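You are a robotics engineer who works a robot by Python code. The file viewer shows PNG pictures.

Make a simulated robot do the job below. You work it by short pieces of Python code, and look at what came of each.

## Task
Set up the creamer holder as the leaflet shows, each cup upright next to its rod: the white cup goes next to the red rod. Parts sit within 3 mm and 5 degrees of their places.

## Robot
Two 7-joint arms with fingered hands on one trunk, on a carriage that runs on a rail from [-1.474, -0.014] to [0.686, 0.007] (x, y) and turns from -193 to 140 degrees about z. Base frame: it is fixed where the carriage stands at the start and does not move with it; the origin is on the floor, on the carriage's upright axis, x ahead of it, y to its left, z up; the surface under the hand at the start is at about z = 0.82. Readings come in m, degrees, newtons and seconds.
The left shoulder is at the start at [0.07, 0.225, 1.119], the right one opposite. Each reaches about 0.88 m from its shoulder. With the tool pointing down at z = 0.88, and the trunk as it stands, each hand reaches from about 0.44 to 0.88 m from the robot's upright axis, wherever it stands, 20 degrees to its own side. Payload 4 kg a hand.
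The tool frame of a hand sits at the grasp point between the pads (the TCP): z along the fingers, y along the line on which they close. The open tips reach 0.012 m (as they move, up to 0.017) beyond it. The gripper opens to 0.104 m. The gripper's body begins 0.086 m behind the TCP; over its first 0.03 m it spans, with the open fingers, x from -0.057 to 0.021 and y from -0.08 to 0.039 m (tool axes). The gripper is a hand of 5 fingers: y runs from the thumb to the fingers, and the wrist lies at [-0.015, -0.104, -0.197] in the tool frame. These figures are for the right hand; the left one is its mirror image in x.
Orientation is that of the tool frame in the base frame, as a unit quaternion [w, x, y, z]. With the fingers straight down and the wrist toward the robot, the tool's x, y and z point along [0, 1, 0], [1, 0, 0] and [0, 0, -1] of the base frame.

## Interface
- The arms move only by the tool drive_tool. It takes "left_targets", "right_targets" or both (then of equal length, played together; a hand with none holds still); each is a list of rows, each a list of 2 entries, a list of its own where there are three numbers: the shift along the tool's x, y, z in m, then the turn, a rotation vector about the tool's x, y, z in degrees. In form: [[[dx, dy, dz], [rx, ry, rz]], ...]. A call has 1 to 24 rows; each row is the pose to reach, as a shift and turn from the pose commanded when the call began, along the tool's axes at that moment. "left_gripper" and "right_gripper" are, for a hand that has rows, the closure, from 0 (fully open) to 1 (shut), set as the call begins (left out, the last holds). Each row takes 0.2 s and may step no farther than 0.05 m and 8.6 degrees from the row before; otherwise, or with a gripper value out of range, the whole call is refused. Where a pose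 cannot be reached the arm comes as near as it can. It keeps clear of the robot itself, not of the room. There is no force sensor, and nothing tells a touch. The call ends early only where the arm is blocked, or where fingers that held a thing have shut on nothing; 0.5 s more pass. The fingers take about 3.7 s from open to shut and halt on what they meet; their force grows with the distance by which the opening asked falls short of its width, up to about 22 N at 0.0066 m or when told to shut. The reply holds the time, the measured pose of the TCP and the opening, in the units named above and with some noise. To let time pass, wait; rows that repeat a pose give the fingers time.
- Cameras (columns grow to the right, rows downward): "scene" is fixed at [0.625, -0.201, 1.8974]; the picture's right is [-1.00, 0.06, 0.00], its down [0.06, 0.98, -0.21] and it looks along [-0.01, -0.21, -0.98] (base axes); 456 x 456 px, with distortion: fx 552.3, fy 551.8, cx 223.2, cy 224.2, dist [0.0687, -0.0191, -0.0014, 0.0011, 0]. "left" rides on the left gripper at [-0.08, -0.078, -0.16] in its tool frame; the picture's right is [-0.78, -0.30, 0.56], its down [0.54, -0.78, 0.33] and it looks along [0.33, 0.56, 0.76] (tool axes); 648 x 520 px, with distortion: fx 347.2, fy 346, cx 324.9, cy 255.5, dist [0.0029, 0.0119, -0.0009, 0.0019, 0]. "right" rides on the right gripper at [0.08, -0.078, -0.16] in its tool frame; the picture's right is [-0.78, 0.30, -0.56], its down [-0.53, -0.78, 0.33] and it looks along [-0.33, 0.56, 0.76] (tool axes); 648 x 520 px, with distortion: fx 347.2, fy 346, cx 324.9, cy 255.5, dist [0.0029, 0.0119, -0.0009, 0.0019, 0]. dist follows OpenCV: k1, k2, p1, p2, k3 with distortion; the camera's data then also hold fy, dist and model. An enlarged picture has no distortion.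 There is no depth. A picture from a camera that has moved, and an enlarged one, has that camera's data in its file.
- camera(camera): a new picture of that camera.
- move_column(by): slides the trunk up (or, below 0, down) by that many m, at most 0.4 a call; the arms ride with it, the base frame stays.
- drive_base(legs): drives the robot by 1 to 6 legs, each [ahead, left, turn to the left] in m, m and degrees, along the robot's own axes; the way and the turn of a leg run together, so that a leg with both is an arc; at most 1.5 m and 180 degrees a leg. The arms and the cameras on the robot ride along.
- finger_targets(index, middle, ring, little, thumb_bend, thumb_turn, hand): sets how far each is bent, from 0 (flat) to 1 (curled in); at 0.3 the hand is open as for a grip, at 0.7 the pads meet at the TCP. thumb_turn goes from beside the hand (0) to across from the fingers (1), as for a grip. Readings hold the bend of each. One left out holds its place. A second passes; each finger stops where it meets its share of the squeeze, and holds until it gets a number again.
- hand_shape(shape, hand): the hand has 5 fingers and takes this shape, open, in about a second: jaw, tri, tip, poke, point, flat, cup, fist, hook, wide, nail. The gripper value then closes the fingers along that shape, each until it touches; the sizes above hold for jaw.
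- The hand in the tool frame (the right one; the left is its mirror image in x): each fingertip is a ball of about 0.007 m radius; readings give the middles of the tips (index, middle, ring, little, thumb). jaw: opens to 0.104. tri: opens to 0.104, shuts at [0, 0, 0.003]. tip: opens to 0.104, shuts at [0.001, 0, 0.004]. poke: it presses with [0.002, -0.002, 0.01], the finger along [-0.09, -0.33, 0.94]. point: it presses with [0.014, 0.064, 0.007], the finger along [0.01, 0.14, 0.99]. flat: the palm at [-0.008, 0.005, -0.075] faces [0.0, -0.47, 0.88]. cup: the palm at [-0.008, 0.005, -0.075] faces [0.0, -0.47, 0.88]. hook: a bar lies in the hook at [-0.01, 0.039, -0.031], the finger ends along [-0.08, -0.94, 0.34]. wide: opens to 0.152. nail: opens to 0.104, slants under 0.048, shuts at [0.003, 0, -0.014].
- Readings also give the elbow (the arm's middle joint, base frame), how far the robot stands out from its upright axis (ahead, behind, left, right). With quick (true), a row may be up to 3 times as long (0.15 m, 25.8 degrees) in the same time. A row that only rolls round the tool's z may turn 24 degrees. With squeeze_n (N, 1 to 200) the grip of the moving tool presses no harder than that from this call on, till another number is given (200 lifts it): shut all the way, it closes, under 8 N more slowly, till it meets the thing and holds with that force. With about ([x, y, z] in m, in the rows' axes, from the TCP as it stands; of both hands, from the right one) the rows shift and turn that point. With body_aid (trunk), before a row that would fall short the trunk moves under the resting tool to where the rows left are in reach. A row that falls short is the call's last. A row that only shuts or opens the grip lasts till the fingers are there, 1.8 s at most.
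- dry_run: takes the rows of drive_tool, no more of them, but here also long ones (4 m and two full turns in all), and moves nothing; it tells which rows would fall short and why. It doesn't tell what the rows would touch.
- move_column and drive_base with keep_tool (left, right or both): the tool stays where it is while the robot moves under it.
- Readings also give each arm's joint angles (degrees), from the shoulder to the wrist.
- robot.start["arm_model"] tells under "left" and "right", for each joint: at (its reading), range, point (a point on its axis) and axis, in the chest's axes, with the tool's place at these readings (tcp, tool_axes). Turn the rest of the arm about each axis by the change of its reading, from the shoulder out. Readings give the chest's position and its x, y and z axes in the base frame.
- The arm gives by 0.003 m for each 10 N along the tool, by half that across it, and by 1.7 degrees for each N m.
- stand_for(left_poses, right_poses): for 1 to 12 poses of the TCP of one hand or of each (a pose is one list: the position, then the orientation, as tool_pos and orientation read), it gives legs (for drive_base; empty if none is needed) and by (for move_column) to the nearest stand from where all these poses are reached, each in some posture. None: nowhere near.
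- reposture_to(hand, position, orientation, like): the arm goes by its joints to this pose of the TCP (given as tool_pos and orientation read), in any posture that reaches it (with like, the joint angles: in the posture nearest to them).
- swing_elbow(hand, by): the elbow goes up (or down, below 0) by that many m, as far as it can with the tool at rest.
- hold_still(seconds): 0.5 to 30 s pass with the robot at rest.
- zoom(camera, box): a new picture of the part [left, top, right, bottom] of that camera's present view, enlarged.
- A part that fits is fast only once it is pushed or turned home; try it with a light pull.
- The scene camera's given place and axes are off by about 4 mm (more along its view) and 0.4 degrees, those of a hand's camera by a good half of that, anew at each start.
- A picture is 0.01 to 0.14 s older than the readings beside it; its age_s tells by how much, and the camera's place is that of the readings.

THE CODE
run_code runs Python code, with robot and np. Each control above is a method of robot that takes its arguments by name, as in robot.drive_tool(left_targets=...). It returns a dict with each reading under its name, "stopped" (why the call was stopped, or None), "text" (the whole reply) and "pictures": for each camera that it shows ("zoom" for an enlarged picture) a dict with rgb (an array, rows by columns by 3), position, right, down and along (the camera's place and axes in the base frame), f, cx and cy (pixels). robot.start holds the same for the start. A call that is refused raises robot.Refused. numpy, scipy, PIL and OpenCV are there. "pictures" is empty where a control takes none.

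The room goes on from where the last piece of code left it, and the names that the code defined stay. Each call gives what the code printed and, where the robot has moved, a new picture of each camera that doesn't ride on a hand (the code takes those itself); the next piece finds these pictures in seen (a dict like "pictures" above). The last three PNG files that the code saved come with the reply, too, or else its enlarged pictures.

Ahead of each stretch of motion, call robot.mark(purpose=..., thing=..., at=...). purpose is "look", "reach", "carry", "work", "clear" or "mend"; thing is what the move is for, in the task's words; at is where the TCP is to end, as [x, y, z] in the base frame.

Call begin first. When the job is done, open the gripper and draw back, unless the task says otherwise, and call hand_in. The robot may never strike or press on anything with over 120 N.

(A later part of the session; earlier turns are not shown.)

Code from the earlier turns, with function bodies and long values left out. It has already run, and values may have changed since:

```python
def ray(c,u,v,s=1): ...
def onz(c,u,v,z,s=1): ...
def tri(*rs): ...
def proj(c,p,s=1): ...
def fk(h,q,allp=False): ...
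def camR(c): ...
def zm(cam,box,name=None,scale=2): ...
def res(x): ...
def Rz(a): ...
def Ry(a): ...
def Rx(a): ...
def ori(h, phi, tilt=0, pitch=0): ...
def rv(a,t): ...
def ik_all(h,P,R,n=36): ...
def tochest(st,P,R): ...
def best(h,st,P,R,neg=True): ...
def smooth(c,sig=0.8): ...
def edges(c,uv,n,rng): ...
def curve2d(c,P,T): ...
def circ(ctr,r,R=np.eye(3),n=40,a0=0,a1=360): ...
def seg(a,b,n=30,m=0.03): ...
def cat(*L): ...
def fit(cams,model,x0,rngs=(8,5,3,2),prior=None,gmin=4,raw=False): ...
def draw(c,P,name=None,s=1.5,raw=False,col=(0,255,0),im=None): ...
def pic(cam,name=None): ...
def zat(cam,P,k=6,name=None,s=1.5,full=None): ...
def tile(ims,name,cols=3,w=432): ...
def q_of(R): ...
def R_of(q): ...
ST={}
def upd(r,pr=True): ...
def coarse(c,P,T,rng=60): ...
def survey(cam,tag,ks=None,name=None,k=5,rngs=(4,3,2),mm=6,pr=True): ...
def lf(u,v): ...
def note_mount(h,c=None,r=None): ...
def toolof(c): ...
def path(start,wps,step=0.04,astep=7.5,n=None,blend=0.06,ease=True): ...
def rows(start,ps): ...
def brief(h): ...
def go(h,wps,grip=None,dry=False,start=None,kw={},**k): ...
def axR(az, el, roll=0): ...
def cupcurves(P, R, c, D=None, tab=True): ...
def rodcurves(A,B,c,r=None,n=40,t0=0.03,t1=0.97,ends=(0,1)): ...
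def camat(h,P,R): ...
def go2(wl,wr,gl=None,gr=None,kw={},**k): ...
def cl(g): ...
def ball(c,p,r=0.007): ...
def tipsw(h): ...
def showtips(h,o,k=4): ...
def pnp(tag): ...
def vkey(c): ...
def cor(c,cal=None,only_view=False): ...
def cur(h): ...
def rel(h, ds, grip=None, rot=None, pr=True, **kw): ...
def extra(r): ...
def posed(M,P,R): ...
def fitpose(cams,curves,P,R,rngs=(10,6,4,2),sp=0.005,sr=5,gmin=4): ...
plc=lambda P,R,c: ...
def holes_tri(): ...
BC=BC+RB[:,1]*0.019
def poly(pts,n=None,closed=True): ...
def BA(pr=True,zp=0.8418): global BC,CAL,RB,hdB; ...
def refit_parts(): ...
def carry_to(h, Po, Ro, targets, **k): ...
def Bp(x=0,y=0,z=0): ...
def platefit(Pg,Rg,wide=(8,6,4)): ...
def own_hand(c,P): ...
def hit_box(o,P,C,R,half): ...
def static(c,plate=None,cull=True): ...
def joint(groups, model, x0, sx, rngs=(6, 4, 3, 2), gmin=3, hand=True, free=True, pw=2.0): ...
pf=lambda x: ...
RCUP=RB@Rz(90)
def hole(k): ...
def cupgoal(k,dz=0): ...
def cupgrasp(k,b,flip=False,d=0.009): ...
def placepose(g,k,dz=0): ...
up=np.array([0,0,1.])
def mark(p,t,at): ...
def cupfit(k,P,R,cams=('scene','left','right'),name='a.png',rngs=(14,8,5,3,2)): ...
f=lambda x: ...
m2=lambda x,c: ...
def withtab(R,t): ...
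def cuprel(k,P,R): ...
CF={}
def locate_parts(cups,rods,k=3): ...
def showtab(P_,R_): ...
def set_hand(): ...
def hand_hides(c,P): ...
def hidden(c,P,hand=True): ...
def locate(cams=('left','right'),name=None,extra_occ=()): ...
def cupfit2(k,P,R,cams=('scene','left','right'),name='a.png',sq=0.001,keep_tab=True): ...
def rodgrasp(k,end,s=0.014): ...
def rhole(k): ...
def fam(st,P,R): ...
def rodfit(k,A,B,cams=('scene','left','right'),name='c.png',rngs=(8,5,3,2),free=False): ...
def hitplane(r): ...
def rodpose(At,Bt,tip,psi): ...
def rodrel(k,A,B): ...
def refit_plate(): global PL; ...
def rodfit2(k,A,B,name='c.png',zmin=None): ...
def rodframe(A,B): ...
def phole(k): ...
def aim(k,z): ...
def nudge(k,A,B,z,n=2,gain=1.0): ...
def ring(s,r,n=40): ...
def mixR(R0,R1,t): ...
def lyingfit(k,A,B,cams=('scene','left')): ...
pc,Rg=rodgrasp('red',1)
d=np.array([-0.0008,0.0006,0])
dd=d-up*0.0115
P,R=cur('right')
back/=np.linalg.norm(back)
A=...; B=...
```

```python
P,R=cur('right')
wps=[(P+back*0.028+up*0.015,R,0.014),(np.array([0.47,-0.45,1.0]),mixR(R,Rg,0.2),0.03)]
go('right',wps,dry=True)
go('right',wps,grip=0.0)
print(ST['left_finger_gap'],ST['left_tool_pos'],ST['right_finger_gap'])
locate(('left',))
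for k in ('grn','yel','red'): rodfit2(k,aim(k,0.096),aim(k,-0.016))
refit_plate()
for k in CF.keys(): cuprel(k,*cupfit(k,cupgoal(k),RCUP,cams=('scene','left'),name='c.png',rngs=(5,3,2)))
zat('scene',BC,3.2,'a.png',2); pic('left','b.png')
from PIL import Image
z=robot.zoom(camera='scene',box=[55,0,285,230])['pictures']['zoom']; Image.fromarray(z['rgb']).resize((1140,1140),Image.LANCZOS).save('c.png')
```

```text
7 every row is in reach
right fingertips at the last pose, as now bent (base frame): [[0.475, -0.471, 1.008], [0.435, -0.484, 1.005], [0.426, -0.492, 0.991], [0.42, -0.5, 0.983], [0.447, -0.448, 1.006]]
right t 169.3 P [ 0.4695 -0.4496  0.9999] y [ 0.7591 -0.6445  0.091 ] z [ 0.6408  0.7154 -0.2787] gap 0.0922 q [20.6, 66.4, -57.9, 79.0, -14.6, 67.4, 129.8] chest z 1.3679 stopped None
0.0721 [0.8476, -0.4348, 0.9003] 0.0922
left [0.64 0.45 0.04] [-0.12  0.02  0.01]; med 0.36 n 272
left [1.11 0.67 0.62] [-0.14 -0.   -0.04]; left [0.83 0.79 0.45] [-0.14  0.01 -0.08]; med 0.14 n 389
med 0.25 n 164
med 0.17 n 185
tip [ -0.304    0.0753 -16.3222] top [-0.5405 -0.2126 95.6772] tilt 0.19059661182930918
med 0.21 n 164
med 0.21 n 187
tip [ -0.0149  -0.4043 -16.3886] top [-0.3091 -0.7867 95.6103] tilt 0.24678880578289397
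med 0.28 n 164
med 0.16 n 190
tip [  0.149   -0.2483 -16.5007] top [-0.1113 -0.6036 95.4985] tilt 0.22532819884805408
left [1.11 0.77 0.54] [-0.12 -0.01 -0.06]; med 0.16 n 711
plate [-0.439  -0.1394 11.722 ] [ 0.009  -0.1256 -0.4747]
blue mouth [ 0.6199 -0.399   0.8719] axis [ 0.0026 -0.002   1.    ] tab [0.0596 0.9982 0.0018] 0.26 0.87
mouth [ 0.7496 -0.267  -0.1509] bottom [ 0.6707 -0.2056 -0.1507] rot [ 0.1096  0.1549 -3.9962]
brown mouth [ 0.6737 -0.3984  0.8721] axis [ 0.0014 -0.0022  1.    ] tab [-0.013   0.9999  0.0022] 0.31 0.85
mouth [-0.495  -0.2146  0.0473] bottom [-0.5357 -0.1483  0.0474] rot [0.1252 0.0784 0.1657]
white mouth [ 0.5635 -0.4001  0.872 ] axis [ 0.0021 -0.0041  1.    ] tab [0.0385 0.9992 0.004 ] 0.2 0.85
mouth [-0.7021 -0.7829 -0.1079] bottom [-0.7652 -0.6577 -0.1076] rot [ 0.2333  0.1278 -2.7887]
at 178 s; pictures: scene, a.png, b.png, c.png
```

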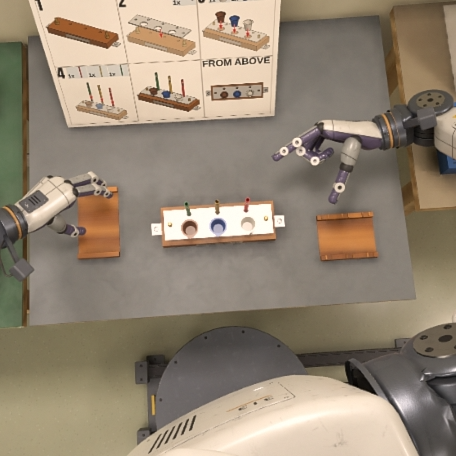

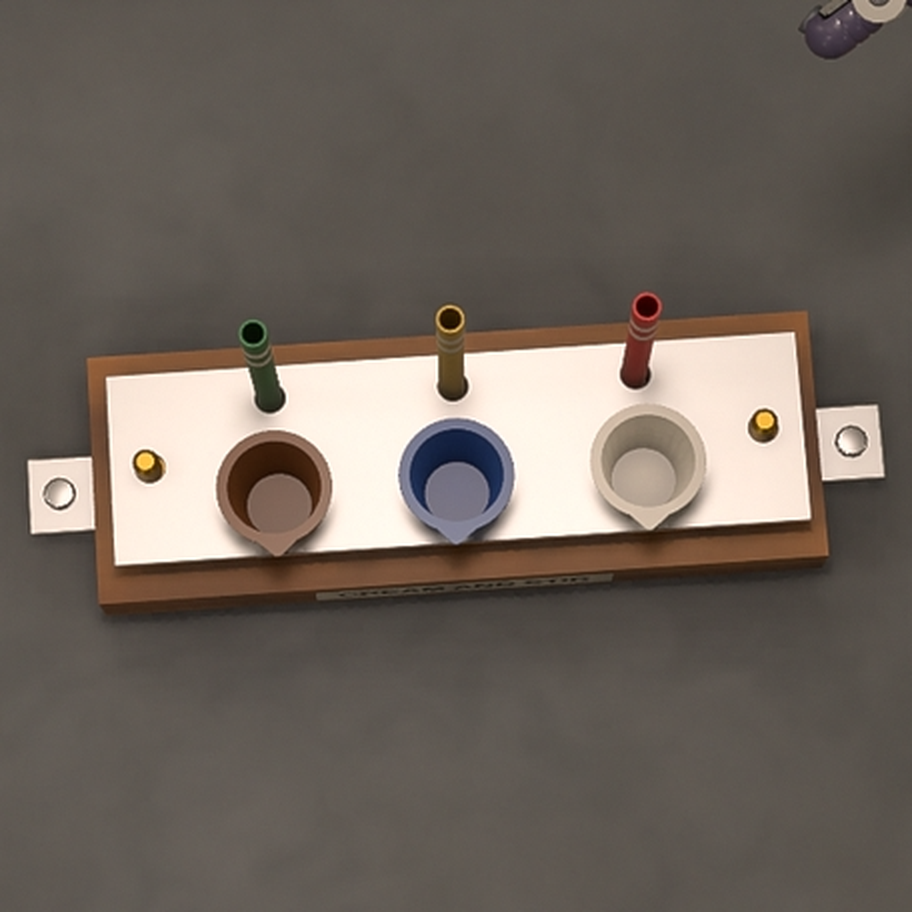

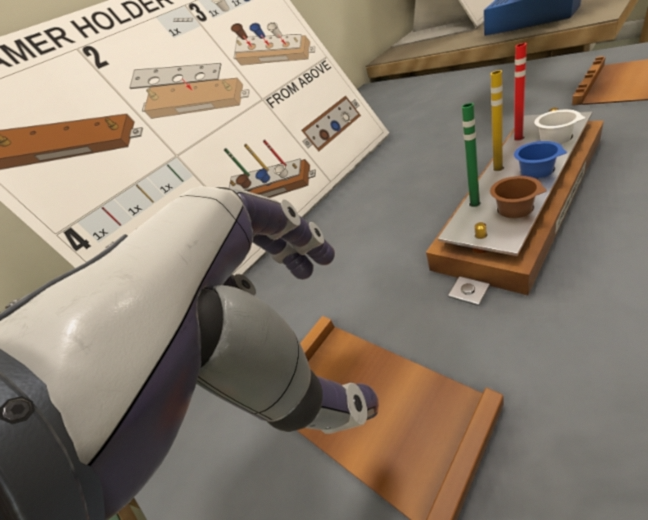

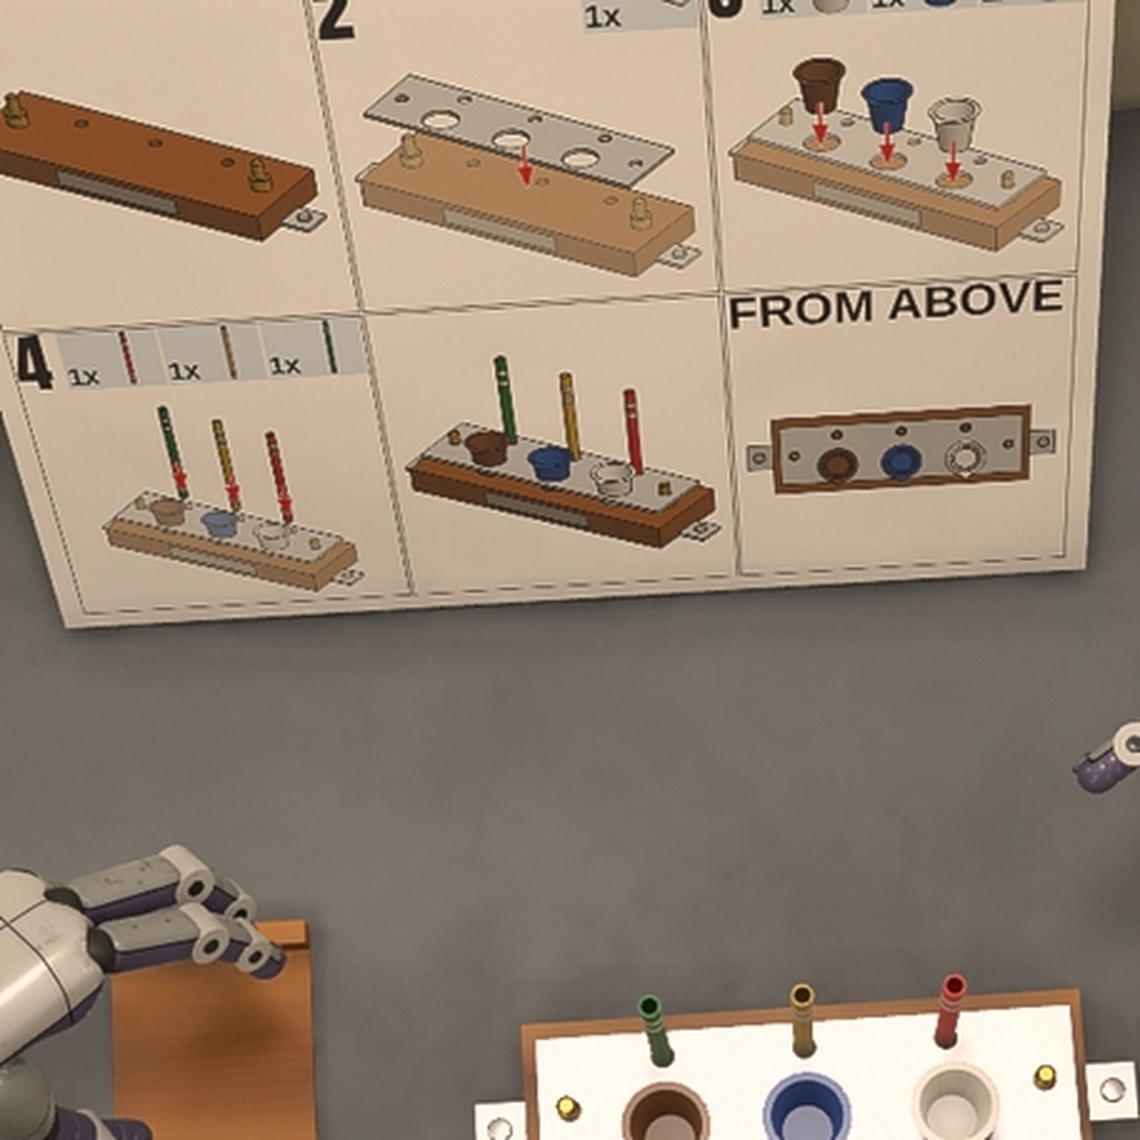

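Request:
hand_in()

```text
Handed in.
```

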